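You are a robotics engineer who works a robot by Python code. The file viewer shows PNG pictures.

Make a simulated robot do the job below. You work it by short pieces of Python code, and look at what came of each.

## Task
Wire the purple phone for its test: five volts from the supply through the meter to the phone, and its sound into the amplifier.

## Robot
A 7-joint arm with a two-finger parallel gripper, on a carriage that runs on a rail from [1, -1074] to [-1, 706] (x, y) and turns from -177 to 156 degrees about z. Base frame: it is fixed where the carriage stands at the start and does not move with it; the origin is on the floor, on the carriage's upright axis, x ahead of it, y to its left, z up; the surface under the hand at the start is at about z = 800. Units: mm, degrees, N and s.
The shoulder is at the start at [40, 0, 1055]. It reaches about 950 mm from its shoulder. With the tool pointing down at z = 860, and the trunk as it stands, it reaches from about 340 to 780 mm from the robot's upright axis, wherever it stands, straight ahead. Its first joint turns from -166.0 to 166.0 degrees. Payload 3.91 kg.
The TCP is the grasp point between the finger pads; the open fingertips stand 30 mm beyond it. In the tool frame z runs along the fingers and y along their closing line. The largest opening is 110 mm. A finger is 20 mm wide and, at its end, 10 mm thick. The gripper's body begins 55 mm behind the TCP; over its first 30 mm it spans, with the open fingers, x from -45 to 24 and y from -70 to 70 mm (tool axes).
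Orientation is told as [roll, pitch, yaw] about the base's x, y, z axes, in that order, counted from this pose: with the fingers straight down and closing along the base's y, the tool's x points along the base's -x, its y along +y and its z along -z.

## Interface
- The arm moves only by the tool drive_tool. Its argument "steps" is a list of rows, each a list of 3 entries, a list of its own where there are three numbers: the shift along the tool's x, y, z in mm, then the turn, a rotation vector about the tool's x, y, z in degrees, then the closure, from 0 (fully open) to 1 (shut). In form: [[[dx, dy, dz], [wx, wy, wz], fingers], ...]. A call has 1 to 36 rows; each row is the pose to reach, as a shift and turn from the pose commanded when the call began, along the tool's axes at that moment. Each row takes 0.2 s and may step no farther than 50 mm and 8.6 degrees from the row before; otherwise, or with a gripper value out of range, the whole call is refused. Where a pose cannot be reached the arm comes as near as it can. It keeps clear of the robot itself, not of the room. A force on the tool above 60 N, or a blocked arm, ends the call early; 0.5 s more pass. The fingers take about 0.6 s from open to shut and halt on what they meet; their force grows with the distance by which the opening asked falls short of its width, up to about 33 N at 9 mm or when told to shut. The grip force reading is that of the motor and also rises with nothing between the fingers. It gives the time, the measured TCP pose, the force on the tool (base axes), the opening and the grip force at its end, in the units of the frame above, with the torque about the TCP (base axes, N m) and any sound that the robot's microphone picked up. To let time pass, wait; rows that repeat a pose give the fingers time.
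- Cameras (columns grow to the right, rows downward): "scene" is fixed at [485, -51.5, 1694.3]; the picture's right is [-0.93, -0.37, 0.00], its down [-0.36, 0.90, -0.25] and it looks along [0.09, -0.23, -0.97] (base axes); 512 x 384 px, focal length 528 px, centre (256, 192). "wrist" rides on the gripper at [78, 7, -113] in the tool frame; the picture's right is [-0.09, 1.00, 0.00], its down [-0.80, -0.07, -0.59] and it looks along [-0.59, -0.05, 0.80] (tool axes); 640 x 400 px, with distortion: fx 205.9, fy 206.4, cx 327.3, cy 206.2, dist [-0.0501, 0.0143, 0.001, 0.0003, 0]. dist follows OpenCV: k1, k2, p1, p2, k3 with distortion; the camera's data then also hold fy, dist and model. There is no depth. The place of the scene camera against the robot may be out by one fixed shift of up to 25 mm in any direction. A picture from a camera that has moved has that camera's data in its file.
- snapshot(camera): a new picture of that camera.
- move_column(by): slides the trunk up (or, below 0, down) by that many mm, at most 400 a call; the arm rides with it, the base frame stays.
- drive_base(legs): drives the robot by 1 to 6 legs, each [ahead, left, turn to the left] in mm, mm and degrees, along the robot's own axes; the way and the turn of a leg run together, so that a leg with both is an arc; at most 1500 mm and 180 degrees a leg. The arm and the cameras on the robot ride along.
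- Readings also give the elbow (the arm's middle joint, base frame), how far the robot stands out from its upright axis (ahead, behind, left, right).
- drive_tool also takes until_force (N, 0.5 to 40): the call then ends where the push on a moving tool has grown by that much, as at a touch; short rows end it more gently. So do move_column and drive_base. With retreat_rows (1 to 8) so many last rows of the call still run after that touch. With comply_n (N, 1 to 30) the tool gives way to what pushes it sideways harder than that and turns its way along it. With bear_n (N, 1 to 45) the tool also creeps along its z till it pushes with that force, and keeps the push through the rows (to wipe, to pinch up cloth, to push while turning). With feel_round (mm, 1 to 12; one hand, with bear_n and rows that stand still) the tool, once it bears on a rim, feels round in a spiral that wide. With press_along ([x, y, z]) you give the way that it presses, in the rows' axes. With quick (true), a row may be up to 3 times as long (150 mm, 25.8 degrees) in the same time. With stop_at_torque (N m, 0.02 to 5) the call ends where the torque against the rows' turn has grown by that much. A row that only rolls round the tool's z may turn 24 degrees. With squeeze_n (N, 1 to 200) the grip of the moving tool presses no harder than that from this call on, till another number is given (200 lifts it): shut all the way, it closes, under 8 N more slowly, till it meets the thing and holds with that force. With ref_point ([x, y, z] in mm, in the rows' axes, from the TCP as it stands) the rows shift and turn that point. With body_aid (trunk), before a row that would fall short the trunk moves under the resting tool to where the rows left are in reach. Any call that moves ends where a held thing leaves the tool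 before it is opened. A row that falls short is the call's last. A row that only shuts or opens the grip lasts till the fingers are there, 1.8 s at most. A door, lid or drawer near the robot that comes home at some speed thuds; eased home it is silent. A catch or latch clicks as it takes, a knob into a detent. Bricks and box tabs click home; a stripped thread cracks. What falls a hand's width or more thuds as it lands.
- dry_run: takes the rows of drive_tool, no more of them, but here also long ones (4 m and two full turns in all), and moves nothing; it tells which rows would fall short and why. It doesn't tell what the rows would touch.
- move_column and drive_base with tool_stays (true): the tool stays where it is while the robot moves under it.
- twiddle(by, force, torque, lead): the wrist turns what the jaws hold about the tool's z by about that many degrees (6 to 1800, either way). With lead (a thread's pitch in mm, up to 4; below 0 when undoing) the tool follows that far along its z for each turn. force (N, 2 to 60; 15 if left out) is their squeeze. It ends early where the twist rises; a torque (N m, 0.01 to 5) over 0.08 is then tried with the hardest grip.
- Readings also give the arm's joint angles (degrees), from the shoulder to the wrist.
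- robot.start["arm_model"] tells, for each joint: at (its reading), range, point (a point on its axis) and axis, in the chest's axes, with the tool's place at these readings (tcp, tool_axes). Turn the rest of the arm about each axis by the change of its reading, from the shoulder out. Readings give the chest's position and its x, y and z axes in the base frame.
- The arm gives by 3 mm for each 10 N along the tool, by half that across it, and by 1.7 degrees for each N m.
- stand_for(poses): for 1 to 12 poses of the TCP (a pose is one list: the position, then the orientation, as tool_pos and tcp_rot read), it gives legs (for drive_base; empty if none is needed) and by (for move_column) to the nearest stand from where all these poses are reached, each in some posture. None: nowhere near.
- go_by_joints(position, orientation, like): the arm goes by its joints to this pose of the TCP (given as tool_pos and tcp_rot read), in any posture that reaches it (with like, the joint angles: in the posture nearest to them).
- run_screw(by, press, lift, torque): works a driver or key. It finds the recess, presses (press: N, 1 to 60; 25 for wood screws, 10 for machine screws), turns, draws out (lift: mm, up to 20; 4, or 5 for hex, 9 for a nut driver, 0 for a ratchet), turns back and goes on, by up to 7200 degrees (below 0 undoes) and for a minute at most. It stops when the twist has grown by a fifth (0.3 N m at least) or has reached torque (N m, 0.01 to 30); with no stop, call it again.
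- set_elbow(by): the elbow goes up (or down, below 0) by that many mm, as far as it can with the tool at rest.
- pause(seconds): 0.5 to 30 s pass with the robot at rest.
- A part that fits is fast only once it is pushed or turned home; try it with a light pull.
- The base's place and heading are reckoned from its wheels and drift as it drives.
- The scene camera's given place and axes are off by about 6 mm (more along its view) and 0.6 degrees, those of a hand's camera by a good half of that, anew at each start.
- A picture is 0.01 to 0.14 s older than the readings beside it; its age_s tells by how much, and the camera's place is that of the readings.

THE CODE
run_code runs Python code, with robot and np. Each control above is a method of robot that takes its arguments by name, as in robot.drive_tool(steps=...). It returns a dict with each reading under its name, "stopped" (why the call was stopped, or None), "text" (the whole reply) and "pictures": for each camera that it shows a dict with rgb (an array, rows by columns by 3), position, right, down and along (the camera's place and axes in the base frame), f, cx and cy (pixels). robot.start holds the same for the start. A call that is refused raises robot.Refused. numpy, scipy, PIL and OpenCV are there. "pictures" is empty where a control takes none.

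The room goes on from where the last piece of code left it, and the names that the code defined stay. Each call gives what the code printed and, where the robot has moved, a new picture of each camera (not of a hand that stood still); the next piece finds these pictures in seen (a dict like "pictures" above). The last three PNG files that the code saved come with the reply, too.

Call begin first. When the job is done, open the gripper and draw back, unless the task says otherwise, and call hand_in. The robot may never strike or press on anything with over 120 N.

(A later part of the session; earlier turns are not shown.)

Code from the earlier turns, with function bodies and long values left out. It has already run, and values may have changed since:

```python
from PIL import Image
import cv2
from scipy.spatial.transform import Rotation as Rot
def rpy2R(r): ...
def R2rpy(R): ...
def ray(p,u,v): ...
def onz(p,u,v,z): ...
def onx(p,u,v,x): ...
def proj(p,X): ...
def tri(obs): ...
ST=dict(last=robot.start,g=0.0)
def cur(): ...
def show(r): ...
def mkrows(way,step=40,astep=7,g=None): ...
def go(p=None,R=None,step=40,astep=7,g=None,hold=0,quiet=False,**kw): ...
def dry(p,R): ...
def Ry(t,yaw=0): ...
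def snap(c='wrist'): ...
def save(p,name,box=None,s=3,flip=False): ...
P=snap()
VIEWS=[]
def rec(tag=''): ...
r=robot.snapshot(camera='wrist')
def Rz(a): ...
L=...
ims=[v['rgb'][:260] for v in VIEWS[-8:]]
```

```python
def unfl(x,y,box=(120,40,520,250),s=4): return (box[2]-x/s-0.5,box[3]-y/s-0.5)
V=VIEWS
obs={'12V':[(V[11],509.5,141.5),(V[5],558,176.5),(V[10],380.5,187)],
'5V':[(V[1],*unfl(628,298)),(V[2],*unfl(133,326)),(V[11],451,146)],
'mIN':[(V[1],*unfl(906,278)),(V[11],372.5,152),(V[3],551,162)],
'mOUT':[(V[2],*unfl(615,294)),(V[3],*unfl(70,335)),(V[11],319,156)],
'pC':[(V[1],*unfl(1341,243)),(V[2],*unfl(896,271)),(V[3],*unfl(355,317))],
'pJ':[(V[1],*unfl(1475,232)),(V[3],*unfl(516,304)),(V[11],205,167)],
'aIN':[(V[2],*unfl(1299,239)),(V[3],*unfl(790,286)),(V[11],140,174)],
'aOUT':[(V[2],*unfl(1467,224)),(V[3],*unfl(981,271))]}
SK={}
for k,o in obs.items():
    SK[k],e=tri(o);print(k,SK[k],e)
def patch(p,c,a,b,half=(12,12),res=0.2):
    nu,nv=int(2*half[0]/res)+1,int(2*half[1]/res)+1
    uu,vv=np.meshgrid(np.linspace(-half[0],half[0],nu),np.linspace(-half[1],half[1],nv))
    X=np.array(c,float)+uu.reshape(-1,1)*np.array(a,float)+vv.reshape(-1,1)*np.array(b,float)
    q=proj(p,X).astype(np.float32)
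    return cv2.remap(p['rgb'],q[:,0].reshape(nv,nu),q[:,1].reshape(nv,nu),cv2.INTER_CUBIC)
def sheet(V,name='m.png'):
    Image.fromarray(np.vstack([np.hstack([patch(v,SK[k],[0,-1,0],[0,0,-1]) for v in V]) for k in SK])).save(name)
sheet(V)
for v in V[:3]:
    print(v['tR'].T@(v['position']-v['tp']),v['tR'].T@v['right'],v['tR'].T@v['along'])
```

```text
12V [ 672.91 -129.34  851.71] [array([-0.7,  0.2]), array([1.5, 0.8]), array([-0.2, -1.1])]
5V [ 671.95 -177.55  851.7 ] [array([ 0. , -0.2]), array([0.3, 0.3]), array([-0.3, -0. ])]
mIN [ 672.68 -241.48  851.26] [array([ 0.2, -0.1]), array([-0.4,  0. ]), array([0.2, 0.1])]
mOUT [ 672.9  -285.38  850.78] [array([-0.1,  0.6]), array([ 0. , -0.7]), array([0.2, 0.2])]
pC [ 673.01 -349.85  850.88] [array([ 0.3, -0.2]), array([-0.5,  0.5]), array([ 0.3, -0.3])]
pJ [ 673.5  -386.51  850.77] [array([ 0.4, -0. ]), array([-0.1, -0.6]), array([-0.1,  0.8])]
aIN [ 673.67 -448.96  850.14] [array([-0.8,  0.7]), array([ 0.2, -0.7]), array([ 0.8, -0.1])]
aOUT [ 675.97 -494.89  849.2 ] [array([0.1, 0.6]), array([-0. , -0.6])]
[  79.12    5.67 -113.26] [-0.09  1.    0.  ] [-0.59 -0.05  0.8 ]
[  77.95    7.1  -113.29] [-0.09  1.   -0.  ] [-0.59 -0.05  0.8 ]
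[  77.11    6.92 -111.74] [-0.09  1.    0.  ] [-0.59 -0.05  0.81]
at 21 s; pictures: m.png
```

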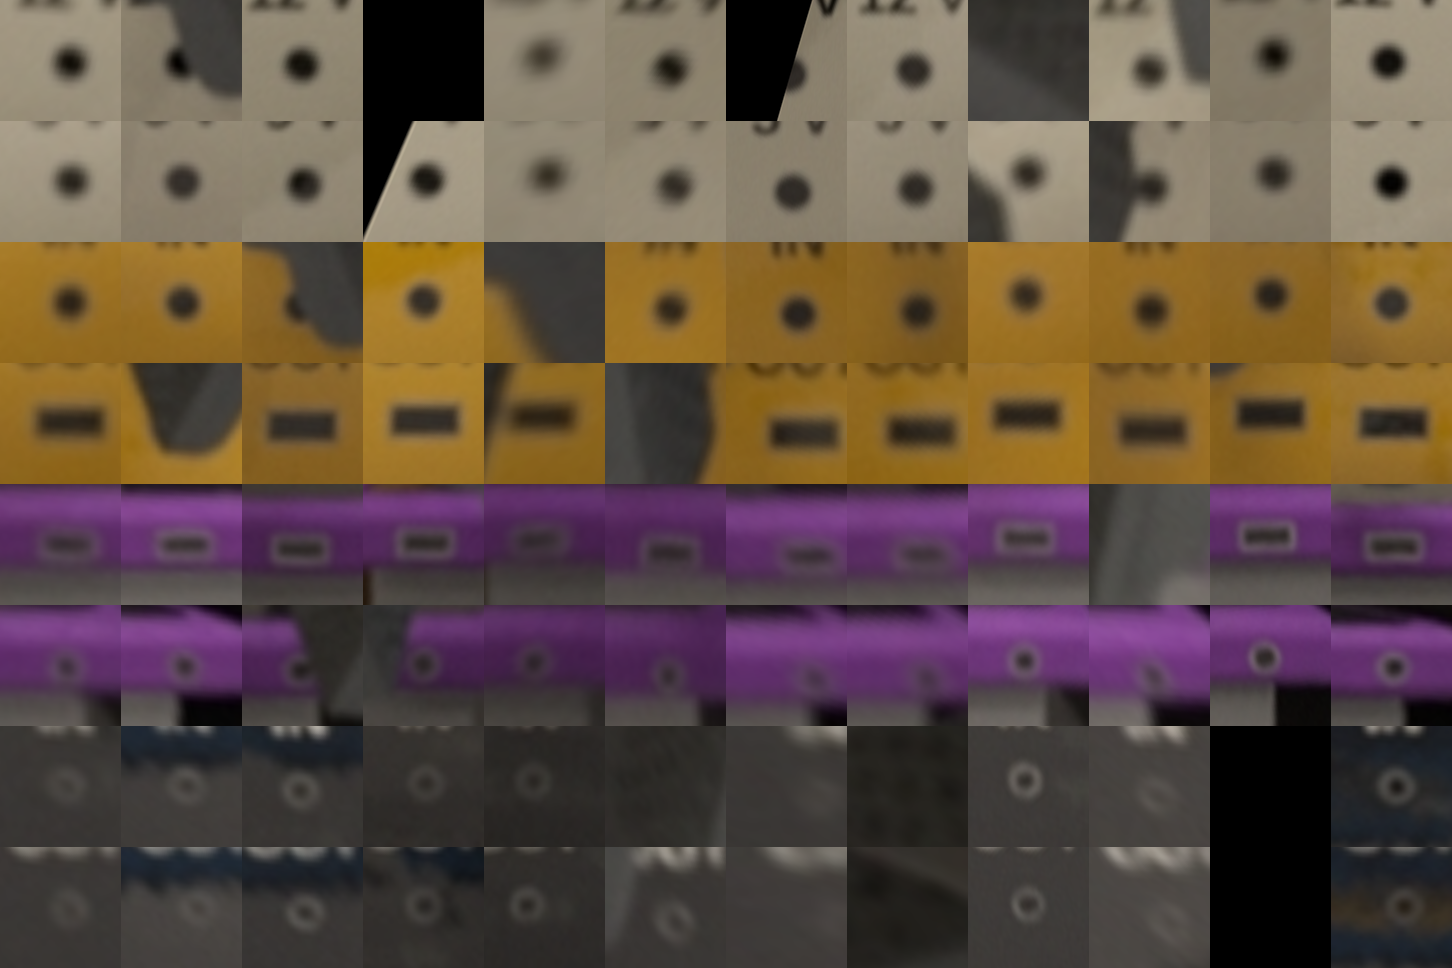

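```python
from scipy.optimize import least_squares,minimize
def symc(p,c,half,a=(0,-1,0),b=(0,0,-1),search=3):
    a=np.array(a,float);b=np.array(b,float)
    def cost(d):
        q=patch(p,c+d[0]*a+d[1]*b,a,b,half,0.25).astype(float)
        q=q-q.mean((0,1));return 1-(q*q[::-1,::-1]).sum()/((q*q).sum()+1e-9)
    best=min(((cost((i,j)),i,j) for i in np.arange(-search,search+.1,0.75) for j in np.arange(-search,search+.1,0.75)))
    r=minimize(cost,best[1:],method='Nelder-Mead',options=dict(xatol=0.02,fatol=1e-4,initial_simplex=np.array(best[1:])+np.array([[0,0],[.5,0],[0,.5]])))
    X=c+r.x[0]*a+r.x[1]*b
    return proj(p,X),r.fun,r.x
HALF={'12V':(5,5),'5V':(5,5),'mIN':(5,5),'mOUT':(9,5),'pC':(7,3.2),'pJ':(3.5,3.2),'aIN':(4.5,4.5),'aOUT':(4.5,4.5)}
ok={'12V':[0,2,4,5,7,10,11],'5V':[0,1,2,3,4,5,6,7,10,11],'mIN':[0,1,3,5,6,7,8,9,10,11],'mOUT':[0,2,3,6,7,8,9,10,11],'pC':[1,2,3,5,8,10,11],'pJ':[1,8,10,11],'aIN':[0,2,3,4,8,11],'aOUT':[2,4,8]}
OB=[]
for k in SK:
    for i in ok[k]:
        uv,c,d=symc(V[i],SK[k],HALF[k],search=2.25 if k[0] in 'pa' else 3)
        OB.append((k,i,uv));print(k,i,round(c,2),d,end=' | ')
    print()
Cn=np.mean([v['tR'].T@np.c_[v['right'],v['down'],v['along']] for v in V],0);Cn=Rot.from_matrix(Cn).as_matrix()
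tn=np.mean([v['tR'].T@(v['position']-v['tp']) for v in V],0)
print(tn,np.std([v['tR'].T@(v['position']-v['tp']) for v in V],0),np.std([Rot.from_matrix(Cn.T@v['tR'].T@np.c_[v['right'],v['down'],v['along']]).as_rotvec(degrees=True) for v in V],0))
def corr(v,x,mode='cam'):
    if mode=='cam':
        C=np.c_[v['right'],v['down'],v['along']];pos=v['position']
    else:
        C=v['tR']@Cn;pos=v['tp']+v['tR']@tn
    q=dict(v);q['position']=pos+C@Cn.T@x[:3];C=C@Rot.from_rotvec(x[3:6],degrees=True).as_matrix()
    q['right'],q['down'],q['along']=C.T;return q
keys=list(SK)
for mode in('cam','tool'):
    def res(x):
        cs=[corr(v,x,mode) for v in V]
        return np.concatenate([proj(cs[i],x[6+3*keys.index(k):9+3*keys.index(k)])-uv for k,i,uv in OB]+[x[:3]/30,x[3:6]/3])
    s=least_squares(res,np.r_[np.zeros(6),np.concatenate([SK[k] for k in keys])],loss='soft_l1',f_scale=0.3)
    print(mode,s.x[:6],np.sqrt(np.mean(s.fun**2)));print(s.x[6:].reshape(-1,3))
```

```text
12V 0 0.0 [2.01 0.53] | 12V 2 0.0 [-0.14  0.93] | 12V 4 0.01 [-0.38 -0.67] | 12V 5 0.0 [1.07 1.74] | 12V 7 0.0 [1.26 2.02] | 12V 10 0.0 [ 0.68 -0.99] | 12V 11 0.0 [-0.6   0.35] | 
5V 0 0.01 [2.25 0.07] | 5V 1 0.01 [0.23 0.19] | 5V 2 0.02 [0.26 0.58] | 5V 3 0.0 [ 0.69 -0.24] | 5V 4 0.0 [ 0.71 -1.21] | 5V 5 0.0 [1.88 0.97] | 5V 6 0.0 [1.29 2.19] | 5V 7 0.0 [1.66 1.54] | 5V 10 0.0 [ 0.79 -1.49] | 5V 11 0.0 [0.02 0.29] | 
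mIN 0 0.01 [1.96 0.14] | mIN 1 0.03 [0.3  0.28] | mIN 3 0.01 [ 0.11 -0.21] | mIN 5 0.01 [1.13 1.36] | mIN 6 0.0 [2.44 2.35] | mIN 7 0.01 [2.25 1.88] | mIN 8 0.01 [-0.45 -1.36] | mIN 9 0.01 [0.4  1.71] | mIN 10 0.01 [ 0.15 -1.43] | mIN 11 0.01 [0.07 0.32] | 
mOUT 0 0.03 [ 2.07 -0.12] | mOUT 2 0.01 [-0.11  0.57] | mOUT 3 0.01 [ 0.34 -0.55] | mOUT 6 0.07 [3.27 2.15] | mOUT 7 0.04 [2.6  1.73] | mOUT 8 0.01 [-0.38 -1.62] | mOUT 9 0.02 [0.58 1.44] | mOUT 10 0.04 [-0.13 -1.77] | mOUT 11 0.02 [0.44 0.04] | 
pC 1 0.14 [0.72 0.12] | pC 2 0.07 [-0.35  0.94] | pC 3 0.1 [ 0.42 -0.3 ] | pC 5 0.14 [0.93 1.96] | pC 8 0.18 [-0.53 -1.19] | pC 10 0.06 [-0.69 -1.66] | pC 11 0.09 [0.59 0.41] | 
pJ 1 0.12 [0.71 0.34] | pJ 8 0.1 [-0.77 -0.88] | pJ 10 0.06 [-1.1  -1.53] | pJ 11 0.06 [0.58 0.46] | 
aIN 0 0.1 [ 1.32 -0.26] | aIN 2 0.1 [-0.35  1.04] | aIN 3 0.19 [ 0.56 -0.77] | aIN 4 0.07 [-2.15 -0.96] | aIN 8 0.02 [-0.64 -1.21] | aIN 11 0.06 [1.06 0.01] | 
aOUT 2 0.15 [0.68 1.26] | aOUT 4 0.89 [-1.05 -0.96] | aOUT 8 0.07 [-0.   -0.61] | 
[  78.27    6.28 -112.77] [0.69 0.79 1.03] [0.08 0.07 0.06]
cam [ 0.79  0.77 -0.24  0.3   0.38  0.02] 0.6581536294824842
[[ 669.76 -128.34  850.7 ]
 [ 668.79 -176.71  851.2 ]
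 [ 669.76 -240.16  850.6 ]
 [ 670.38 -283.78  850.16]
 [ 671.96 -347.94  849.5 ]
 [ 674.03 -385.31  848.81]
 [ 673.13 -447.26  848.99]
 [ 672.9  -491.94  849.09]]
tool [ 2.43  3.96  1.57  0.16 -0.03  0.01] 0.5116653881772326
[[ 670.02 -127.11  848.93]
 [ 670.06 -174.85  848.61]
 [ 670.13 -238.59  848.32]
 [ 670.07 -282.22  848.18]
 [ 669.91 -346.21  848.1 ]
 [ 670.14 -382.27  848.08]
 [ 669.94 -444.05  848.11]
 [ 673.84 -491.71  845.56]]
at 21 s; pictures: none, as the robot has not moved
```

```python
OB=[o for o in OB if not(o[0]=='aOUT' and o[1]==4)]
for mode in('cam','tool'):
    s=least_squares(res,np.r_[np.zeros(6),np.concatenate([SK[k] for k in keys])],loss='soft_l1',f_scale=0.3)
    print(mode,s.x[:6],np.sqrt(np.mean(s.fun**2)));print(s.x[6:].reshape(-1,3))
    e=s.fun[:-6].reshape(-1,2)
    for i in range(len(V)):
        m=[j for j,o in enumerate(OB) if o[1]==i];print(i,e[m].mean(0),e[m].std(0),V[i]['tR'].T@(V[i]['position']-V[i]['tp']))
cov=np.linalg.inv(s.jac.T@s.jac)*np.mean(s.fun**2);print(np.sqrt(np.diag(cov))[:12])
CAL=s.x[:6].copy()
SK={k:s.x[6+3*i:9+3*i].copy() for i,k in enumerate(keys)}
```

```text
cam [ 0.62  0.72 -0.34  0.38  0.35  0.02] 0.6250693074339958
[[ 669.89 -128.33  850.55]
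 [ 668.92 -176.75  851.04]
 [ 669.79 -240.29  850.47]
 [ 670.37 -283.92  850.03]
 [ 671.9  -348.1   849.44]
 [ 674.06 -385.56  848.71]
 [ 672.98 -447.38  848.91]
 [ 686.2  -504.56  841.34]]
0 [0.84 0.04] [0.26 0.08] [  79.12    5.67 -113.26]
1 [-0.43  0.02] [0.48 0.1 ] [  77.95    7.1  -113.29]
2 [-0.46  0.46] [0.37 0.46] [  77.11    6.92 -111.74]
3 [-0.13 -0.53] [0.19 0.08] [  77.92    4.76 -113.72]
4 [-1.06 -0.25] [0.78 0.12] [  79.18    7.03 -112.36]
5 [0.77 0.23] [0.22 0.58] [  79.03    6.52 -112.1 ]
6 [0.81 0.55] [0.4  0.09] [  78.11    5.55 -112.63]
7 [-0.09 -0.37] [0.15 0.09] [  77.33    6.97 -113.46]
8 [0.45 0.06] [0.34 0.28] [  79.15    5.62 -114.48]
9 [-0.55  0.48] [0.03 0.04] [  77.77    5.66 -111.48]
10 [ 0.1  -1.46] [0.3  0.43] [  78.19    6.23 -113.8 ]
11 [-0.16  0.32] [0.22 0.26] [  78.33    7.37 -110.92]
tool [ 2.43  4.05  1.5   0.15 -0.05  0.02] 0.47961489661722195
[[ 670.09 -127.09  848.99]
 [ 670.12 -174.83  848.67]
 [ 670.16 -238.57  848.39]
 [ 670.07 -282.22  848.24]
 [ 669.85 -346.21  848.18]
 [ 670.02 -382.25  848.15]
 [ 669.83 -444.03  848.18]
 [ 673.46 -491.51  845.54]]
0 [ 0.56 -0.09] [0.52 0.07] [  79.12    5.67 -113.26]
1 [0.1  0.66] [0.13 0.07] [  77.95    7.1  -113.29]
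2 [-0.63  0.74] [0.58 0.29] [  77.11    6.92 -111.74]
3 [-0.12  0.21] [0.09 0.08] [  77.92    4.76 -113.72]
4 [ 0.22 -0.91] [0.18 0.31] [  79.18    7.03 -112.36]
5 [ 0.63 -0.46] [0.11 0.07] [  79.03    6.52 -112.1 ]
6 [ 0.01 -0.04] [0.02 0.06] [  78.11    5.55 -112.63]
7 [-0.18  0.03] [0.12 0.05] [  77.33    6.97 -113.46]
8 [0.2  0.16] [0.19 0.17] [  79.15    5.62 -114.48]
9 [-0.43  0.04] [0.23 0.05] [  77.77    5.66 -111.48]
10 [-0.09 -0.01] [0.18 0.17] [  78.19    6.23 -113.8 ]
11 [-0.12 -0.74] [0.51 0.13] [  78.33    7.37 -110.92]
[0.8  0.7  0.7  0.18 0.17 0.08 1.09 0.69 0.91 0.68 0.37 0.75]
at 21 s; pictures: none, as the robot has not moved
```

```python
tn=np.array([78.,7,-113])*0+tn
def avgpose(v):
    C1=np.c_[v['right'],v['down'],v['along']];C2=v['tR']@Cn
    C=Rot.from_matrix(np.array([C1,C2])).mean().as_matrix()
    pos=(v['position']+v['tp']+v['tR']@tn)/2
    return pos,C
def cam(v,x=None,d=np.zeros(6)):
    x=CAL if x is None else x
    pos,C=avgpose(v)
    q=dict(v);q['position']=pos+C@Cn.T@x[:3]+d[:3];C=C@Rot.from_rotvec(x[3:6]+d[3:],degrees=True).as_matrix()
    q['right'],q['down'],q['along']=C.T;return q
nk=len(keys);nv=len(V)
def res2(x):
    D=x[6+3*nk:].reshape(-1,6)
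    cs=[cam(v,x,D[i]) for i,v in enumerate(V)]
    return np.concatenate([(proj(cs[i],x[6+3*keys.index(k):9+3*keys.index(k)])-uv)/0.08 for k,i,uv in OB]+[x[:3]/3,x[3:6]/.35,(D/[.45,.45,.45,.06,.06,.06]).ravel()])
s=least_squares(res2,np.r_[CAL,np.concatenate([SK[k] for k in keys]),np.zeros(6*nv)],loss='soft_l1',f_scale=2)
print(s.x[:6],np.sqrt(np.mean(s.fun[:2*len(OB)]**2)));print(s.x[6:6+3*nk].reshape(-1,3));print(s.x[6+3*nk:].reshape(-1,6))
cov=np.linalg.inv(s.jac.T@s.jac);print(np.sqrt(np.diag(cov))[:12])
CAL=s.x[:6].copy()
SK={k:s.x[6+3*i:9+3*i].copy() for i,k in enumerate(keys)}
D=s.x[6+3*nk:].reshape(-1,6)
VC=[cam(v,CAL,D[i]) for i,v in enumerate(V)]
# mean of the USB-A socket
im=np.hstack([patch(VC[i],SK['mOUT'],[0,-1,0],[0,0,-1],(10,6),0.06) for i in (2,3,10,11)])
im2=np.hstack([patch(VC[i],SK['mOUT'],[0,-1,0],[0,0,-1],(10,6),0.06) for i in (6,7,8,0)])
im=np.vstack([im,im2]).astype(float)
Image.fromarray(np.clip((im-20)*3,0,255).astype(np.uint8)).save('m.png')
```

```text
[ 2.35  3.54  0.18 -0.01 -0.02 -0.08] 0.47192591072632617
[[ 669.89 -127.36  849.99]
 [ 669.94 -175.16  849.95]
 [ 669.96 -239.02  849.82]
 [ 670.05 -282.87  849.73]
 [ 669.95 -346.88  849.73]
 [ 670.15 -383.    849.63]
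 [ 670.2  -445.02  849.59]
 [ 670.18 -489.12  849.51]]
[[-0.89  0.75  0.39  0.   -0.    0.05]
 [-0.01 -0.29  0.24 -0.01  0.01  0.02]
 [ 0.23 -0.74  0.61 -0.04 -0.01 -0.07]
 [ 0.38  0.06 -0.15  0.    0.02  0.06]
 [-0.16 -0.17 -0.7   0.05 -0.02 -0.  ]
 [-0.06  0.38  0.06  0.    0.04 -0.04]
 [ 0.25  0.13  0.23 -0.02  0.    0.01]
 [-0.36  0.21 -0.07  0.01  0.   -0.04]
 [ 0.05  0.27 -0.05  0.    0.02 -0.03]
 [ 0.15 -0.52 -0.12 -0.   -0.03  0.  ]
 [-0.32  0.02 -0.47  0.01  0.01  0.06]
 [ 0.57 -0.14 -0.01 -0.01 -0.04 -0.02]]
[0.54 0.53 0.75 0.08 0.09 0.1  0.62 0.6  0.78 0.54 0.51 0.76]
at 21 s; pictures: m.png
```

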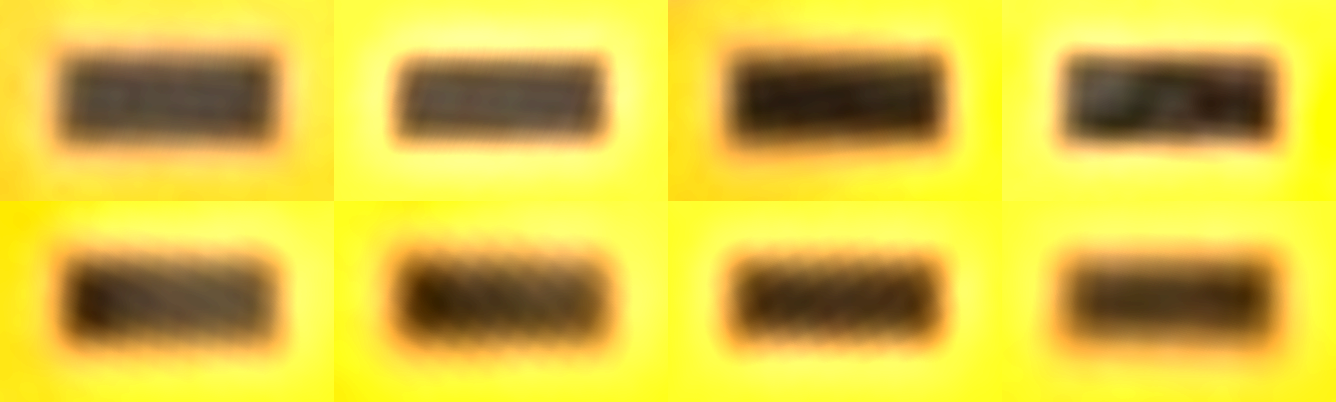

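```python
ST['cmd']=None
def meas(): 
    l=ST['last'];return np.array(l['tool_pos'],float),rpy2R(l['tcp_rot'])
def cur():
    return ST['cmd'] if ST['cmd'] is not None else meas()
def upd(r,target=None,K=0.25):
    ST['last']=r;pm,Rm=meas()
    if target is None or r['stopped'] or np.linalg.norm(pm-target[0])>6: ST['cmd']=(pm,Rm);return
    p,R=target
    ST['cmd']=(p+K*(pm-p),R@Rot.from_rotvec(K*Rot.from_matrix(R.T@Rm).as_rotvec()).as_matrix())
def go(p=None,R=None,step=40,astep=7,g=None,hold=2,quiet=False,K=0.25,**kw):
    if g is not None: ST['g']=g
    p0,Ra=cur()
    p=p0 if p is None else np.array(p,float);R=Ra if R is None else R
    while True:
        p0,Ra=cur()
        rows=mkrows([(p,R)],step,astep)
        more=len(rows)+hold>36
        rows=rows[:30] if more else rows+[rows[-1]]*hold
        r=robot.drive_tool(steps=rows,**kw)
        upd(r,(p0+Ra@np.array(rows[-1][0]),Ra@Rot.from_rotvec(rows[-1][1],degrees=True).as_matrix()),K)
        if not more or r['stopped']:break
    if not quiet or r['stopped']:show(r)
    return r
go([620,-300,900],Ry(30),quiet=True)
PV=[]
for p,R in [([620,-310,850],Ry(20)),([570,-250,850],Ry(30,80)),([570,-350,850],Ry(30,-80)),([520,-310,850],Ry(25)),([460,-260,850],Ry(25,70))]:
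    dry(p,R)
```

```text
every row is in reach
every row is in reach
every row is in reach
every row is in reach
every row is in reach
at 23 s; pictures: scene, wrist
```

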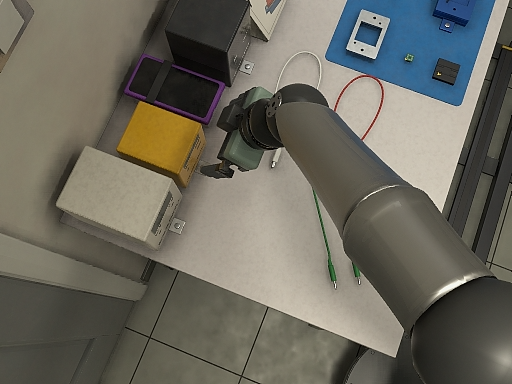

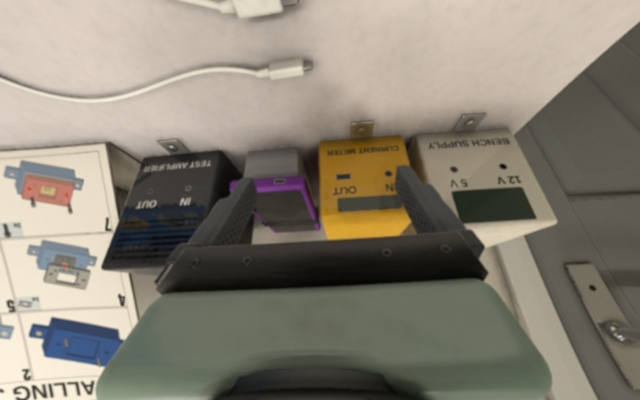

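```python
for i,(p,R) in enumerate([([610,-310,855],Ry(20)),([545,-240,860],Ry(25,80)),([520,-310,855],Ry(25)),([470,-250,855],Ry(20,70)),([440,-340,860],Ry(10,-50))]):
    go(p,R,quiet=True);print(ST['last']['joint angles'],ST['last']['force'])
    PV.append(rec('p%d'%i))
ims=[v['rgb'][:260] for v in PV]+[PV[0]['rgb'][:260]*0]
Image.fromarray(np.vstack([np.hstack(ims[i:i+2]) for i in range(0,6,2)])).save('m.png')
```

```text
[12.4, 52.5, -29.4, 87.0, 56.6, 39.1, -71.6] [-0.1, 0.3, 0.7]
[24.9, 49.5, -12.8, 86.8, 37.4, 61.6, -137.3] [0.3, -0.5, 0.0]
[22.7, 41.7, -19.8, 107.2, 70.4, 28.7, -97.7] [0.0, 0.6, -0.1]
[25.4, 41.6, -16.3, 104.2, 40.5, 50.1, -138.9] [0.1, 0.6, 0.6]
[3.2, 47.6, -48.1, 109.3, 56.9, 37.7, -34.2] [-0.5, 0.1, -0.3]
at 37 s; pictures: scene, wrist, m.png
```

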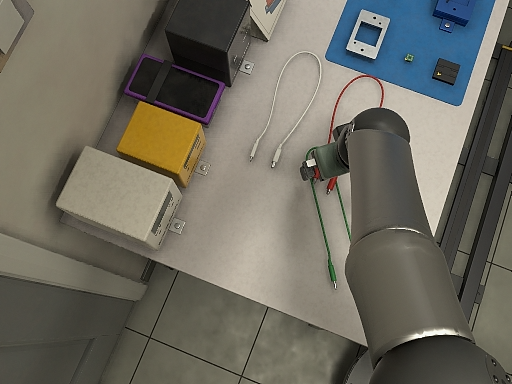

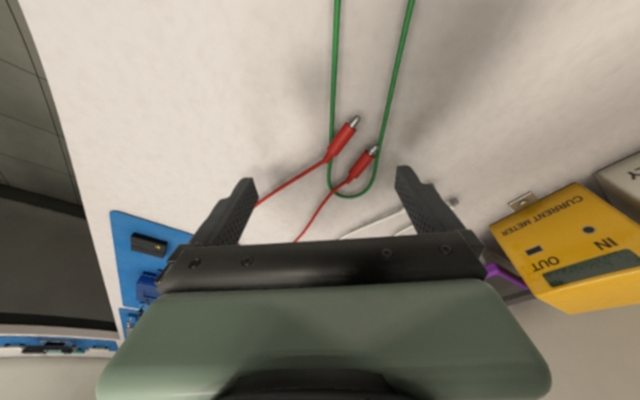

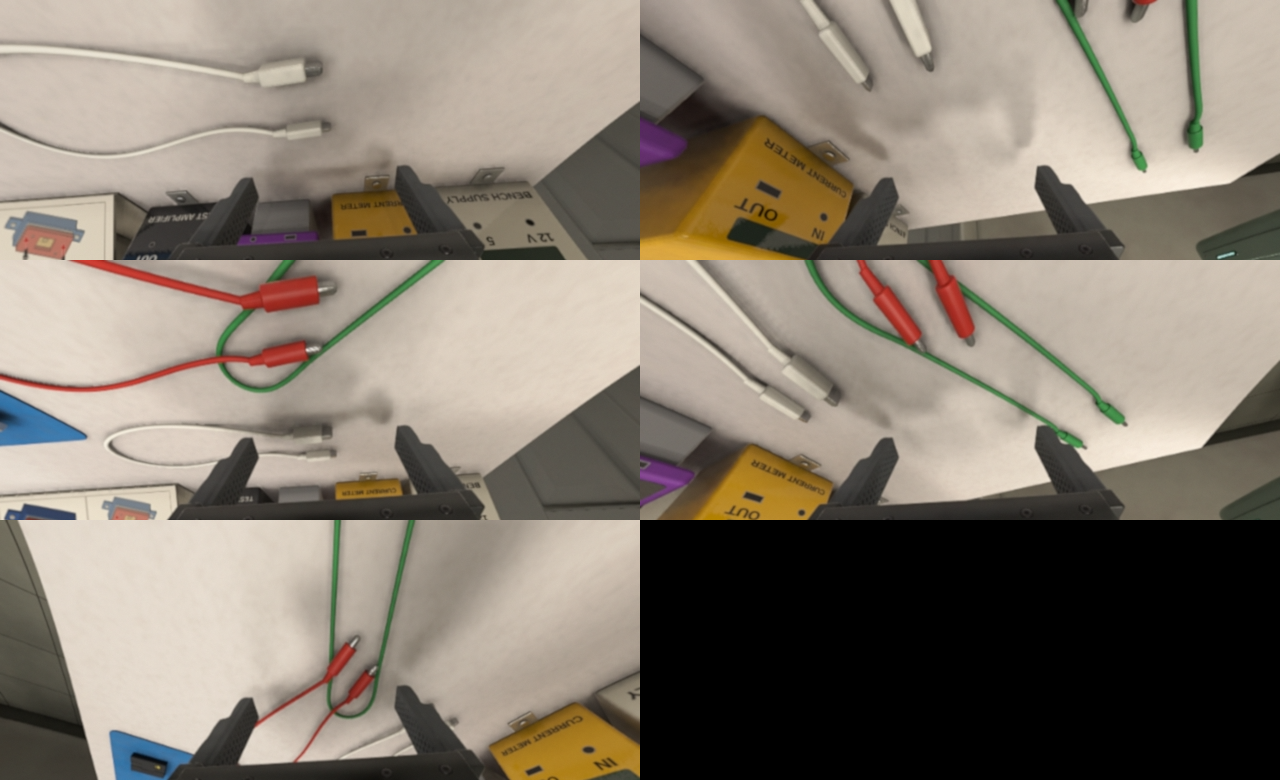

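```python
def crop(p,c,h=(50,35),s=8):
    u,v=np.round(proj(p,c)).astype(int)
    im=Image.fromarray(p['rgb']).crop((u-h[0],v-h[1],u+h[0],v+h[1])).resize((2*h[0]*s,2*h[1]*s),Image.BICUBIC).rotate(180)
    return np.array(im)
PC=[cam(v) for v in PV]
vs=[PC[0],PC[1],PC[3],VC[11],VC[6],VC[5]]
ims=[crop(v,[572,-322,805],(65,50),4) for v in vs]
Image.fromarray(np.vstack([np.hstack(ims[i:i+3]) for i in range(0,6,3)])).save('m.png')
ims=[crop(v,[460,-322,805],(65,50),4) for v in PC[2:5]]
Image.fromarray(np.hstack(ims)).save('m2.png')
```

```text
at 37 s; pictures: m.png, m2.png
```

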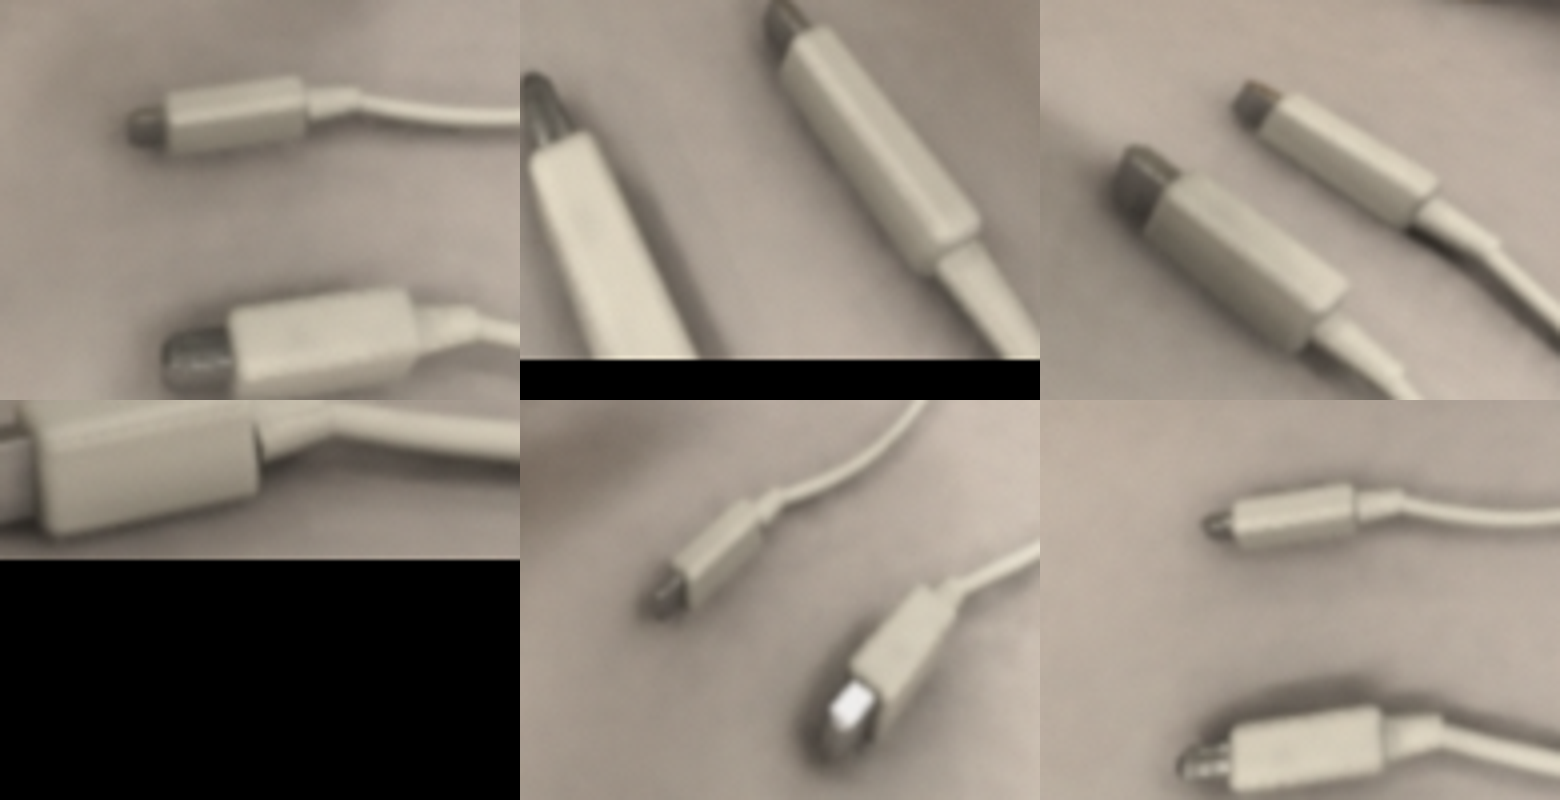

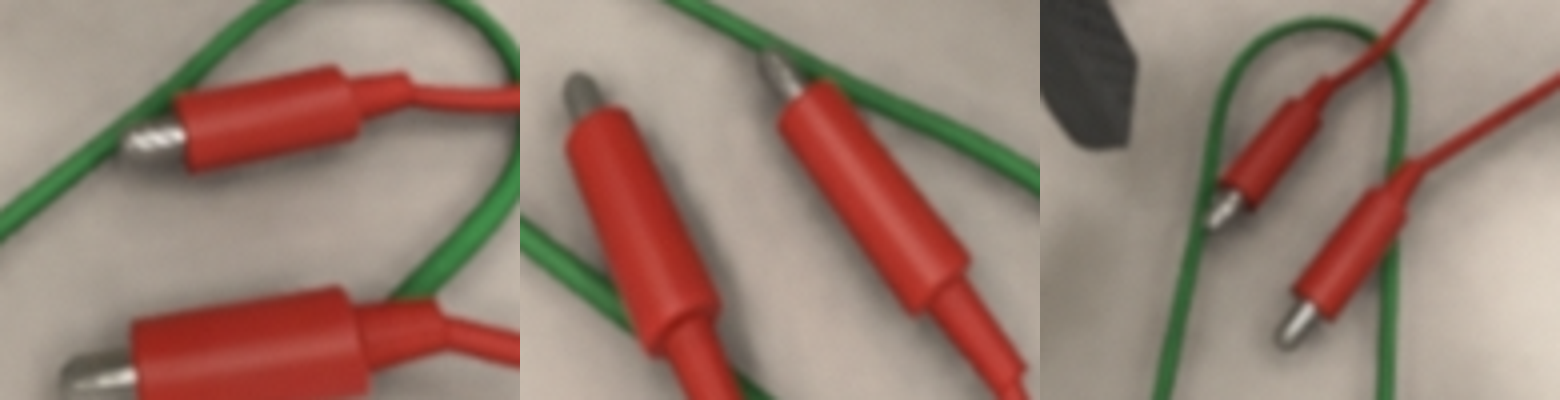

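```python
from scipy.spatial import ConvexHull
def masks(p,col):
    a=p['rgb'].astype(float)+1
    if col=='r': m=(a[...,0]-a[...,1])/(a[...,0]+a[...,1]);return (a[...,0]-a[...,1])
    if col=='g': return a[...,1]-a[...,0]
    if col=='w': return a[...,1]-a[...,0]*0.5-a[...,2]*0.5
print('amp top',onx(VC[11],79,262,670),onx(VC[11],165,258,670),'supply',onx(VC[11],545,211,670),'meter',onx(VC[11],297,208,670))
print('table',onx(VC[11],413,92,670),onx(VC[11],290,101,670),onx(VC[3],251,140,670),onx(VC[3],347,131,670))
ims=[]
for v in (PC[0],PC[3],PC[1]):
    a=v['rgb'].astype(float)[:200,0:420]
    ims.append(np.hstack([np.clip((a[...,1]-a[...,0]+14)*16,0,255),np.clip((a[...,1]-a[...,2])*12,0,255),np.clip((a[...,0]-a[...,1])*2,0,255)]))
Image.fromarray(np.vstack(ims).astype(np.uint8)).save('m.png')
```

```text
amp top [ 670.   -514.64  925.3 ] [ 670.   -427.84  926.4 ] supply [ 670.   -102.04  908.59] meter [ 670.   -304.36  890.97]
table [ 670.   -201.94  803.89] [ 670.   -303.34  801.41] [ 670.   -513.83  802.75] [ 670.   -418.16  802.39]
at 37 s; pictures: m.png
```

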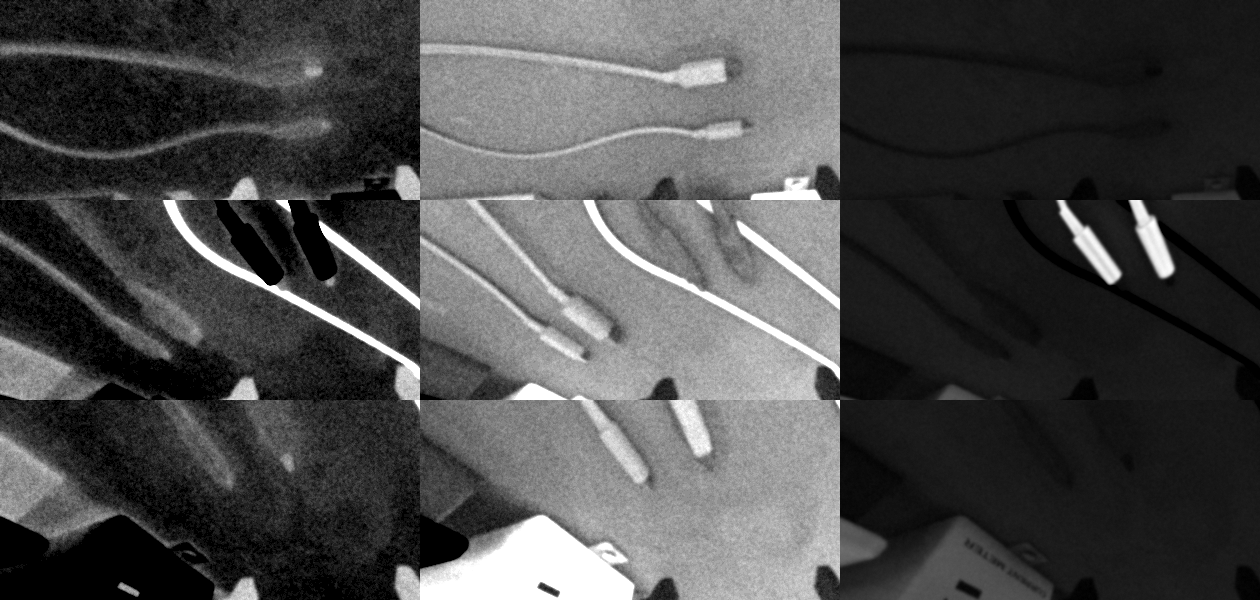

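```python
def chan(p,col):
    a=p['rgb'].astype(float)
    if col=='r': return np.clip(a[...,0]-a[...,1],10,80)
    if col=='g': return np.clip(a[...,1]-a[...,0],-8,30)
    if col=='w': return np.clip(a[...,1]-a[...,2],0,24)
def ring(x,w,h,rr):
    rr=min(rr,w/2,h/2);pts=[]
    for k,(sy,sz) in enumerate([(1,1),(-1,1),(-1,-1),(1,-1)]):
        for a in np.linspace(0,np.pi/2,7)+k*np.pi/2:
            pts.append([x,sy*(w/2-rr)+rr*np.cos(a),sz*(h/2-rr)+rr*np.sin(a)])
    return np.array(pts)
def PR(q): return Rot.from_euler('ZYX',[q[3],-q[4],q[5]],degrees=True).as_matrix()   # yaw, nose-up pitch, roll
def parts(q,m):
    R=PR(q);F=np.array(q[:3])
    P=[np.vstack([ring(0,m['w'],m['h'],m['rr']),ring(-m['L'],m['w'],m['h'],m['rr'])]),
       np.vstack([ring(-m['L'],m['d1'],m['d1'],99),ring(-m['L']-m['Lr'],m['d2'],m['d2'],99)]),
       np.vstack([ring(0,m['mw'],m['mh'],m['mr']),ring(m['Lm']-1.5,m['mw'],m['mh'],m['mr']),ring(m['Lm'],m['mw']-2,max(m['mh']-2,.5),m['mr'])])]
    return [F+x@R.T for x in P]
def sdf(p,X,px):
    e=ConvexHull(proj(p,X)).equations
    return (px@e[:,:2].T+e[:,2]).max(1)
sig=lambda x:1/(1+np.exp(np.clip(x,-40,40)))
def fitplug(views,q0,m0,col,free=(0,1,2,3,4),fd=(),prior=None,band=5,excl=None,it=2):
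    q=np.array(q0,float);m=dict(m0);free=list(free)
    for _ in range(it):
        dat=[]
        for j,p in enumerate(views):
            ps=parts(q,m);uv=proj(p,np.vstack(ps));lo=np.maximum(uv.min(0)-band-2,0).astype(int);hi=np.minimum(uv.max(0)+band+2,[p['rgb'].shape[1]-1,p['rgb'].shape[0]-1]).astype(int)
            uu,vv=np.meshgrid(np.arange(lo[0],hi[0]),np.arange(lo[1],hi[1]));px=np.c_[uu.ravel(),vv.ravel()]
            k=sdf(p,ps[0],px)<band
            if excl is not None: k&=~excl(p)[px[:,1],px[:,0]]
            px=px[k];dat.append((p,px,chan(p,col)[px[:,1],px[:,0]]))
        def unpack(x):
            qq=q.copy();qq[free]=x[:len(free)];mm=dict(m)
            for i,n in enumerate(fd): mm[n]=x[len(free)+i]
            if mm.get('round'): mm['h']=mm['w']
            return qq,mm
        def rs(x):
            qq,mm=unpack(x);ps=parts(qq,mm);out=[]
            for p,px,val in dat:
                s_=sig(np.minimum(sdf(p,ps[0],px),sdf(p,ps[1],px))/0.45)
                if (p['position']-qq[:3])@PR(qq)[:,0]>0: s_=s_*(1-sig(sdf(p,ps[2],px)/0.45))
                A=np.c_[s_,np.ones(len(s_))];c=np.linalg.lstsq(A,val,rcond=None)[0]
                out.append((A@c-val)/val.std())
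            if prior: out.append(prior(qq,mm))
            return np.concatenate(out)
        s=least_squares(rs,np.r_[q[free],[m[n] for n in fd]],diff_step=None,x_scale=1,loss='soft_l1',f_scale=0.5)
        q,m=unpack(s.x)
    return q,m,np.sqrt(np.mean(s.fun**2))
def overlay(p,q,m,h=(50,40),s=5,extra=None):
    ps=parts(q,m);c=np.round(proj(p,ps[0].mean(0))).astype(int)
    im=np.array(Image.fromarray(p['rgb']).crop((c[0]-h[0],c[1]-h[1],c[0]+h[0],c[1]+h[1])).resize((2*h[0]*s,2*h[1]*s),Image.BICUBIC))
    for X in ps:
        uv=(proj(p,X)-c+h+0.5)*s-0.5;hv=uv[ConvexHull(uv).vertices]
        cv2.polylines(im,[np.round(hv*16).astype(np.int32)],True,(0,255,255),1,cv2.LINE_AA,4)
    return im[::-1,::-1]
def grid(ims,n=3,name='m.png'):
    ims=list(ims)
    while len(ims)%n: ims.append(ims[0]*0)
    Image.fromarray(np.vstack([np.hstack(ims[i:i+n]) for i in range(0,len(ims),n)])).save(name)
MR=dict(L=26,w=11,h=11,rr=99,d1=7,d2=4.5,Lr=12,Lm=10,mw=5.5,mh=5.5,mr=99,round=True)
for nm,o,ob in [('r1',[(PC[2],306,90),(PC[3],275,83),(PC[4],369,154)],[(PC[2],262,99),(PC[3],241,32),(PC[4],356,171)]),('r2',[(PC[2],319,29),(PC[3],326,75),(PC[4],350,127)],[(PC[2],261,37),(PC[3],309,20),(PC[4],334,148)])]:
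    F=tri(o)[0];B=tri(ob)[0];d=F-B
    q=np.r_[F,np.degrees(np.arctan2(d[1],d[0])),np.degrees(np.arcsin(d[2]/np.linalg.norm(d))),0];print(nm,q,np.linalg.norm(d))
    q,m,e=fitplug(PC[2:5],q,MR,'r',fd=('L','w','d1'));print(q,m,e)
    globals()['q'+nm]=q;globals()['m'+nm]=m
grid([overlay(p,qr1,mr1) for p in PC[2:5]]+[overlay(p,qr2,mr2) for p in PC[2:5]])
```

```text
r1 [ 468.88 -313.01  809.41  101.68   14.37    0.  ] 27.311791211453823
[ 470.52 -313.47  804.53   94.46   -2.45    0.  ] {'L': np.float64(25.655312448203958), 'w': np.float64(10.731826830743072), 'h': np.float64(10.731826830743072), 'rr': 99, 'd1': np.float64(7.067083015410993), 'd2': 4.5, 'Lr': 12, 'Lm': 10, 'mw': 5.5, 'mh': 5.5, 'mr': 99, 'round': True} 0.2178952983919766
r2 [ 441.03 -303.38  808.81   89.86    5.23    0.  ] 25.12635147963696
[ 441.84 -303.44  803.76   88.62  -10.45    0.  ] {'L': np.float64(26.002900956214873), 'w': np.float64(10.85264518484118), 'h': np.float64(10.85264518484118), 'rr': 99, 'd1': np.float64(7.220314224916884), 'd2': 4.5, 'Lr': 12, 'Lm': 10, 'mw': 5.5, 'mh': 5.5, 'mr': 99, 'round': True} 0.24740449527514802
at 37 s; pictures: m.png
```

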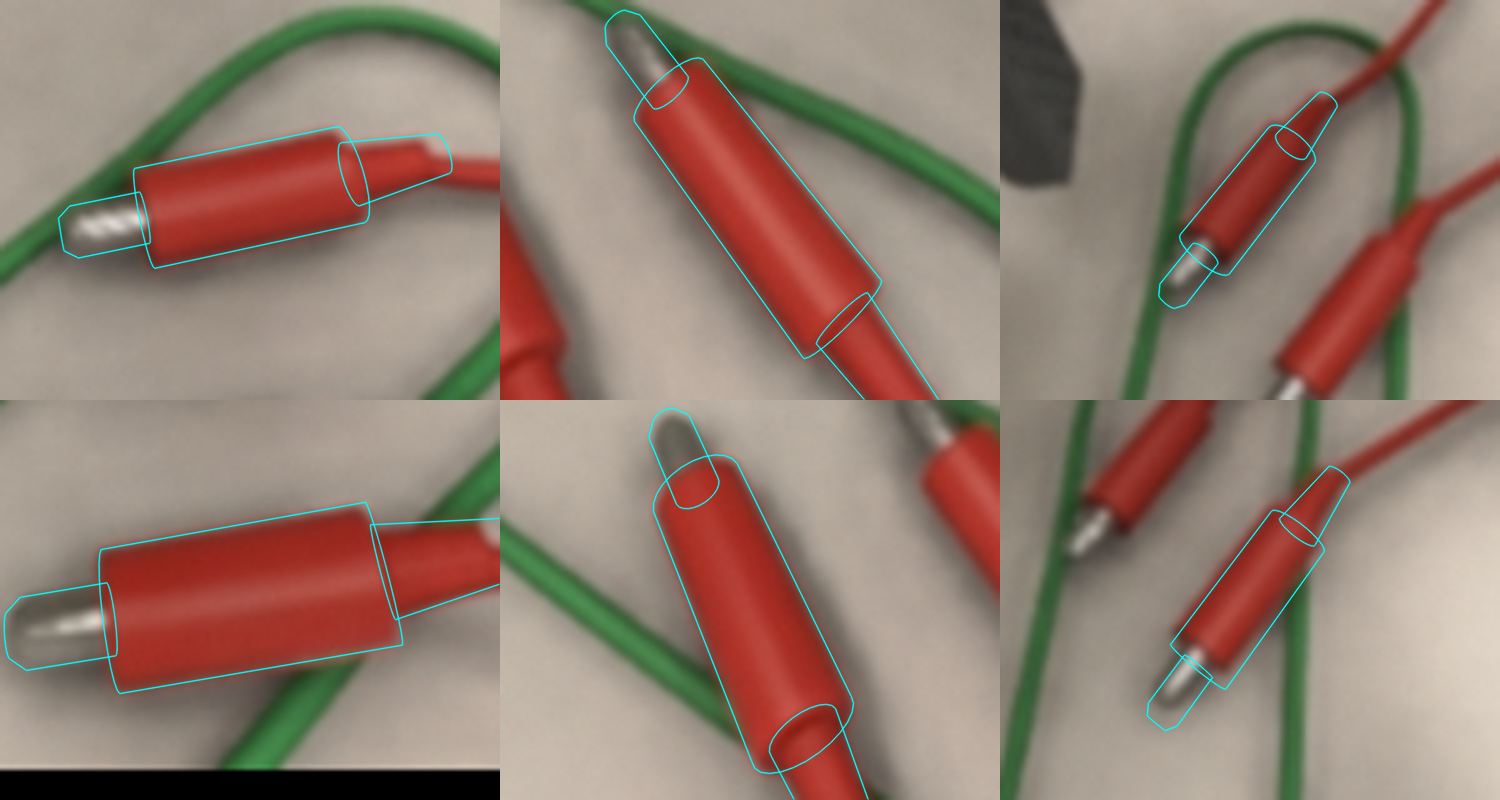

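```python
MA=dict(L=26,w=16,h=8,rr=1.5,d1=7,d2=4.5,Lr=10,Lm=9,mw=12,mh=4.5,mr=.5)
MC=dict(L=24,w=11,h=6.5,rr=1.5,d1=5.5,d2=4.5,Lr=10,Lm=6.5,mw=8.3,mh=2.6,mr=1.2)
vs=[PC[0],PC[1],PC[3],VC[6],VC[5],VC[9],VC[7]]
FA=tri([(PC[0],305,70),(PC[3],190,131),(PC[1],282,52)])[0];FC=tri([(PC[0],321,129),(PC[3],161,152),(PC[1],224,80)])[0];print(FA,FC)
qA,mA,e=fitplug(vs,[FA[0],FA[1],808,90,0,90],MA,'w',free=range(6),fd=('L','w','h'),it=3);print(qA,mA,e)
qC,mC,e=fitplug(vs,[FC[0],FC[1],806,90,0,90],MC,'w',free=range(6),fd=('L','w','h'),it=3);print(qC,mC,e)
grid([overlay(p,qA,mA,s=4) for p in vs[:4]]+[overlay(p,qC,mC,s=4) for p in vs[:4]],4)
```

```text
[ 547.82 -311.47  806.03] [ 587.77 -307.41  804.82]
[ 546.08 -312.9   812.56   90.73   -2.41  103.22] {'L': np.float64(23.893149714243393), 'w': np.float64(8.385676733309518), 'h': np.float64(7.508303620766249), 'rr': 1.5, 'd1': 7, 'd2': 4.5, 'Lr': 10, 'Lm': 9, 'mw': 12, 'mh': 4.5, 'mr': 0.5} 0.466323842709717
[ 586.31 -308.44  808.74   92.12   -0.24  118.62] {'L': np.float64(23.91407965031894), 'w': np.float64(8.7331483864253), 'h': np.float64(4.838347273535616), 'rr': 1.5, 'd1': 5.5, 'd2': 4.5, 'Lr': 10, 'Lm': 6.5, 'mw': 8.3, 'mh': 2.6, 'mr': 1.2} 0.46564616059022423
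at 37 s; pictures: m.png
```

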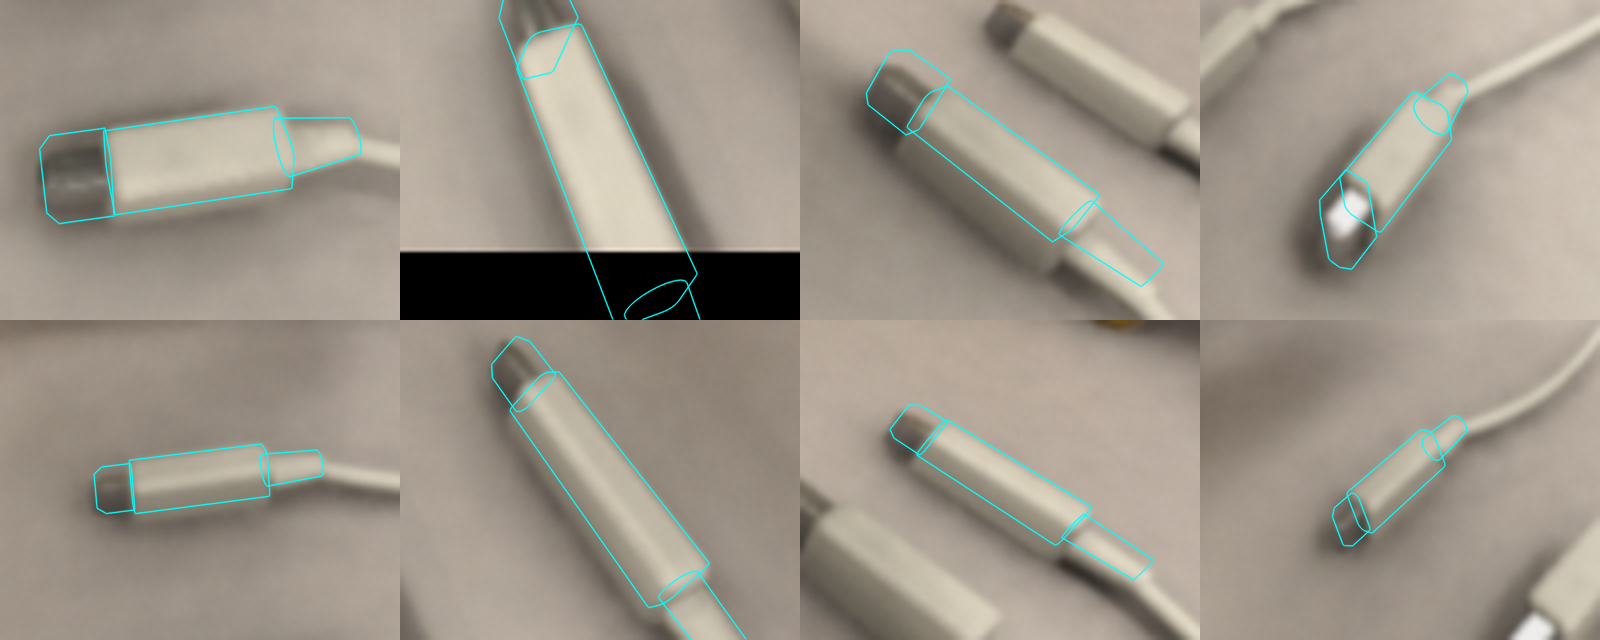

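```python
def G(op): return float(np.clip(1-op/110,0,1))
go([480,-280,900],Ry(10,0),quiet=True)
go([530,-190,845],Ry(0,45),g=G(18),hold=4)
def touch(d,dist,f=2.5,step=0.8,quiet=False):
    p,R=cur();d=np.array(d,float)/np.linalg.norm(d)
    r=go(p+d*dist,R,step=step,hold=0,until_force=f,quiet=True)
    return r
go([530,-190,836],quiet=True)
r=touch([0,0,-1],12);print(r['text'])
p=rec('touch');print(avgpose(p)[0]-p['tR']@tn)
```

```text
{'stopped': None, 't': 41.2, 'tool_pos': [530.7, -190.0, 845.3], 'tcp_rot': [-0.1, 0.2, 45.0], 'force': [-1.0, -0.1, 0.2], 'moment': [0.01, -0.02, -0.03], 'opening': 17.6, 'finger_force': 0.0, 'joint angles': [-0.8, 45.4, -29.6, 101.6, 31.9, 41.5, -90.7]}
{'stopped': "stopped in row 10: the force on the tool changed by as much as was asked; the commanded pose now lies on the row's line, as far along as the tool got", 't': 44.4, 'tool_pos': [530.5, -189.5, 830.9], 'tcp_rot': [-0.1, 0.1, 44.9], 'force': [0.2, 0.0, 0.7], 'moment': [-0.01, 0.03, -0.01], 'opening': 17.6, 'finger_force': 0.1, 'joint angles': [-0.8, 47.1, -29.4, 101.8, 33.8, 40.2, -92.1]}
t: 44.4
tool_pos: [530.5, -189.5, 830.9]
tcp_rot: [-0.1, 0.1, 44.9]
force: [0.2, 0.0, 0.7]
moment: [-0.01, 0.03, -0.01]
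opening: 17.6
finger_force: 0.1
joint angles: [-0.8, 47.1, -29.4, 101.8, 33.8, 40.2, -92.1]
elbow: [338.6, -12.7, 1292.6]
joints allow a turn about the tool's z of: [290.0, -150.0]
trunk travel left (down, up): [-500.0, 90.0]
robot x, y, heading: [-1.5, 3.1, -0.1]
stands out: [590.0, 209.0, 916.0, 1284.0]
chest position: [-0.2, -1.4, 1054.9]
chest axes: [[1.0, 0.0, 0.0], [0.0, 1.0, 0.0], [0.0, 0.0, 1.0]]
stopped in row 10: the force on the tool changed by as much as was asked; the commanded pose now lies on the row's line, as far along as the tool got
[ 530.34 -189.59  830.5 ]
at 44 s; pictures: scene, wrist
```

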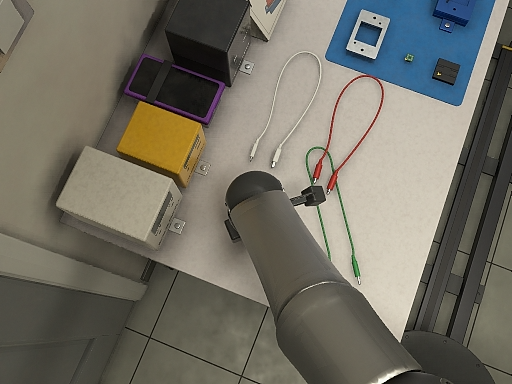

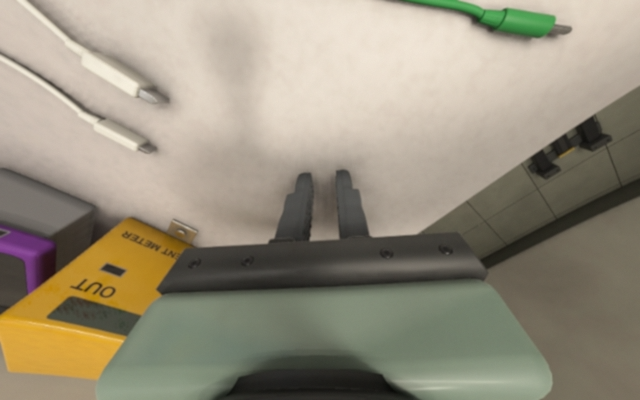

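```python
for z in (830.0,829.5,829.0,828.5):
    r=go([530.3,-189.7,z],hold=4,quiet=True,K=0);print(z,r['tool_pos'],r['force'],r['moment'])
    if r['force'][2]>6:break
r=go([530.3,-189.7,836],hold=4,quiet=True);print(r['tool_pos'],r['force'])
p=rec('f');pc=cam(p)
im=cv2.resize(p['rgb'][150:250,260:390],None,fx=10,fy=10,interpolation=cv2.INTER_CUBIC)
pos,C=avgpose(p);Rt=C@Cn.T;tp=pos-Rt@tn
for sy in(-1,1):
    X=np.array([[10,8.8,-20],[10,8.8,30],[-10,8.8,30],[-10,8.8,-20]])*[1,sy,1]
    for XX in (X,np.array([[10,8.8,30],[10,18.8,30],[10,18.8,20]])*[1,sy,1]):
        uv=(proj(pc,tp+XX@Rt.T)-[260,150]+.5)*10-.5
        cv2.polylines(im,[uv.astype(np.int32)],False,(0,255,255),1,cv2.LINE_AA)
Image.fromarray(im).save('m.png')
```

```text
830.0 [530.9, -190.0, 830.9] [-0.4, 1.2, 2.4] [0.07, 0.02, 0.0]
829.5 [530.9, -190.0, 830.9] [0.3, 0.3, 3.5] [0.08, 0.02, 0.0]
829.0 [530.9, -190.0, 830.9] [-0.6, 0.4, 5.8] [0.04, 0.04, -0.01]
828.5 [530.9, -190.0, 830.9] [-0.3, 0.7, 4.8] [0.03, 0.03, 0.0]
[530.0, -189.9, 834.8] [0.5, 0.1, 0.9]
at 50 s; pictures: scene, wrist, m.png
```

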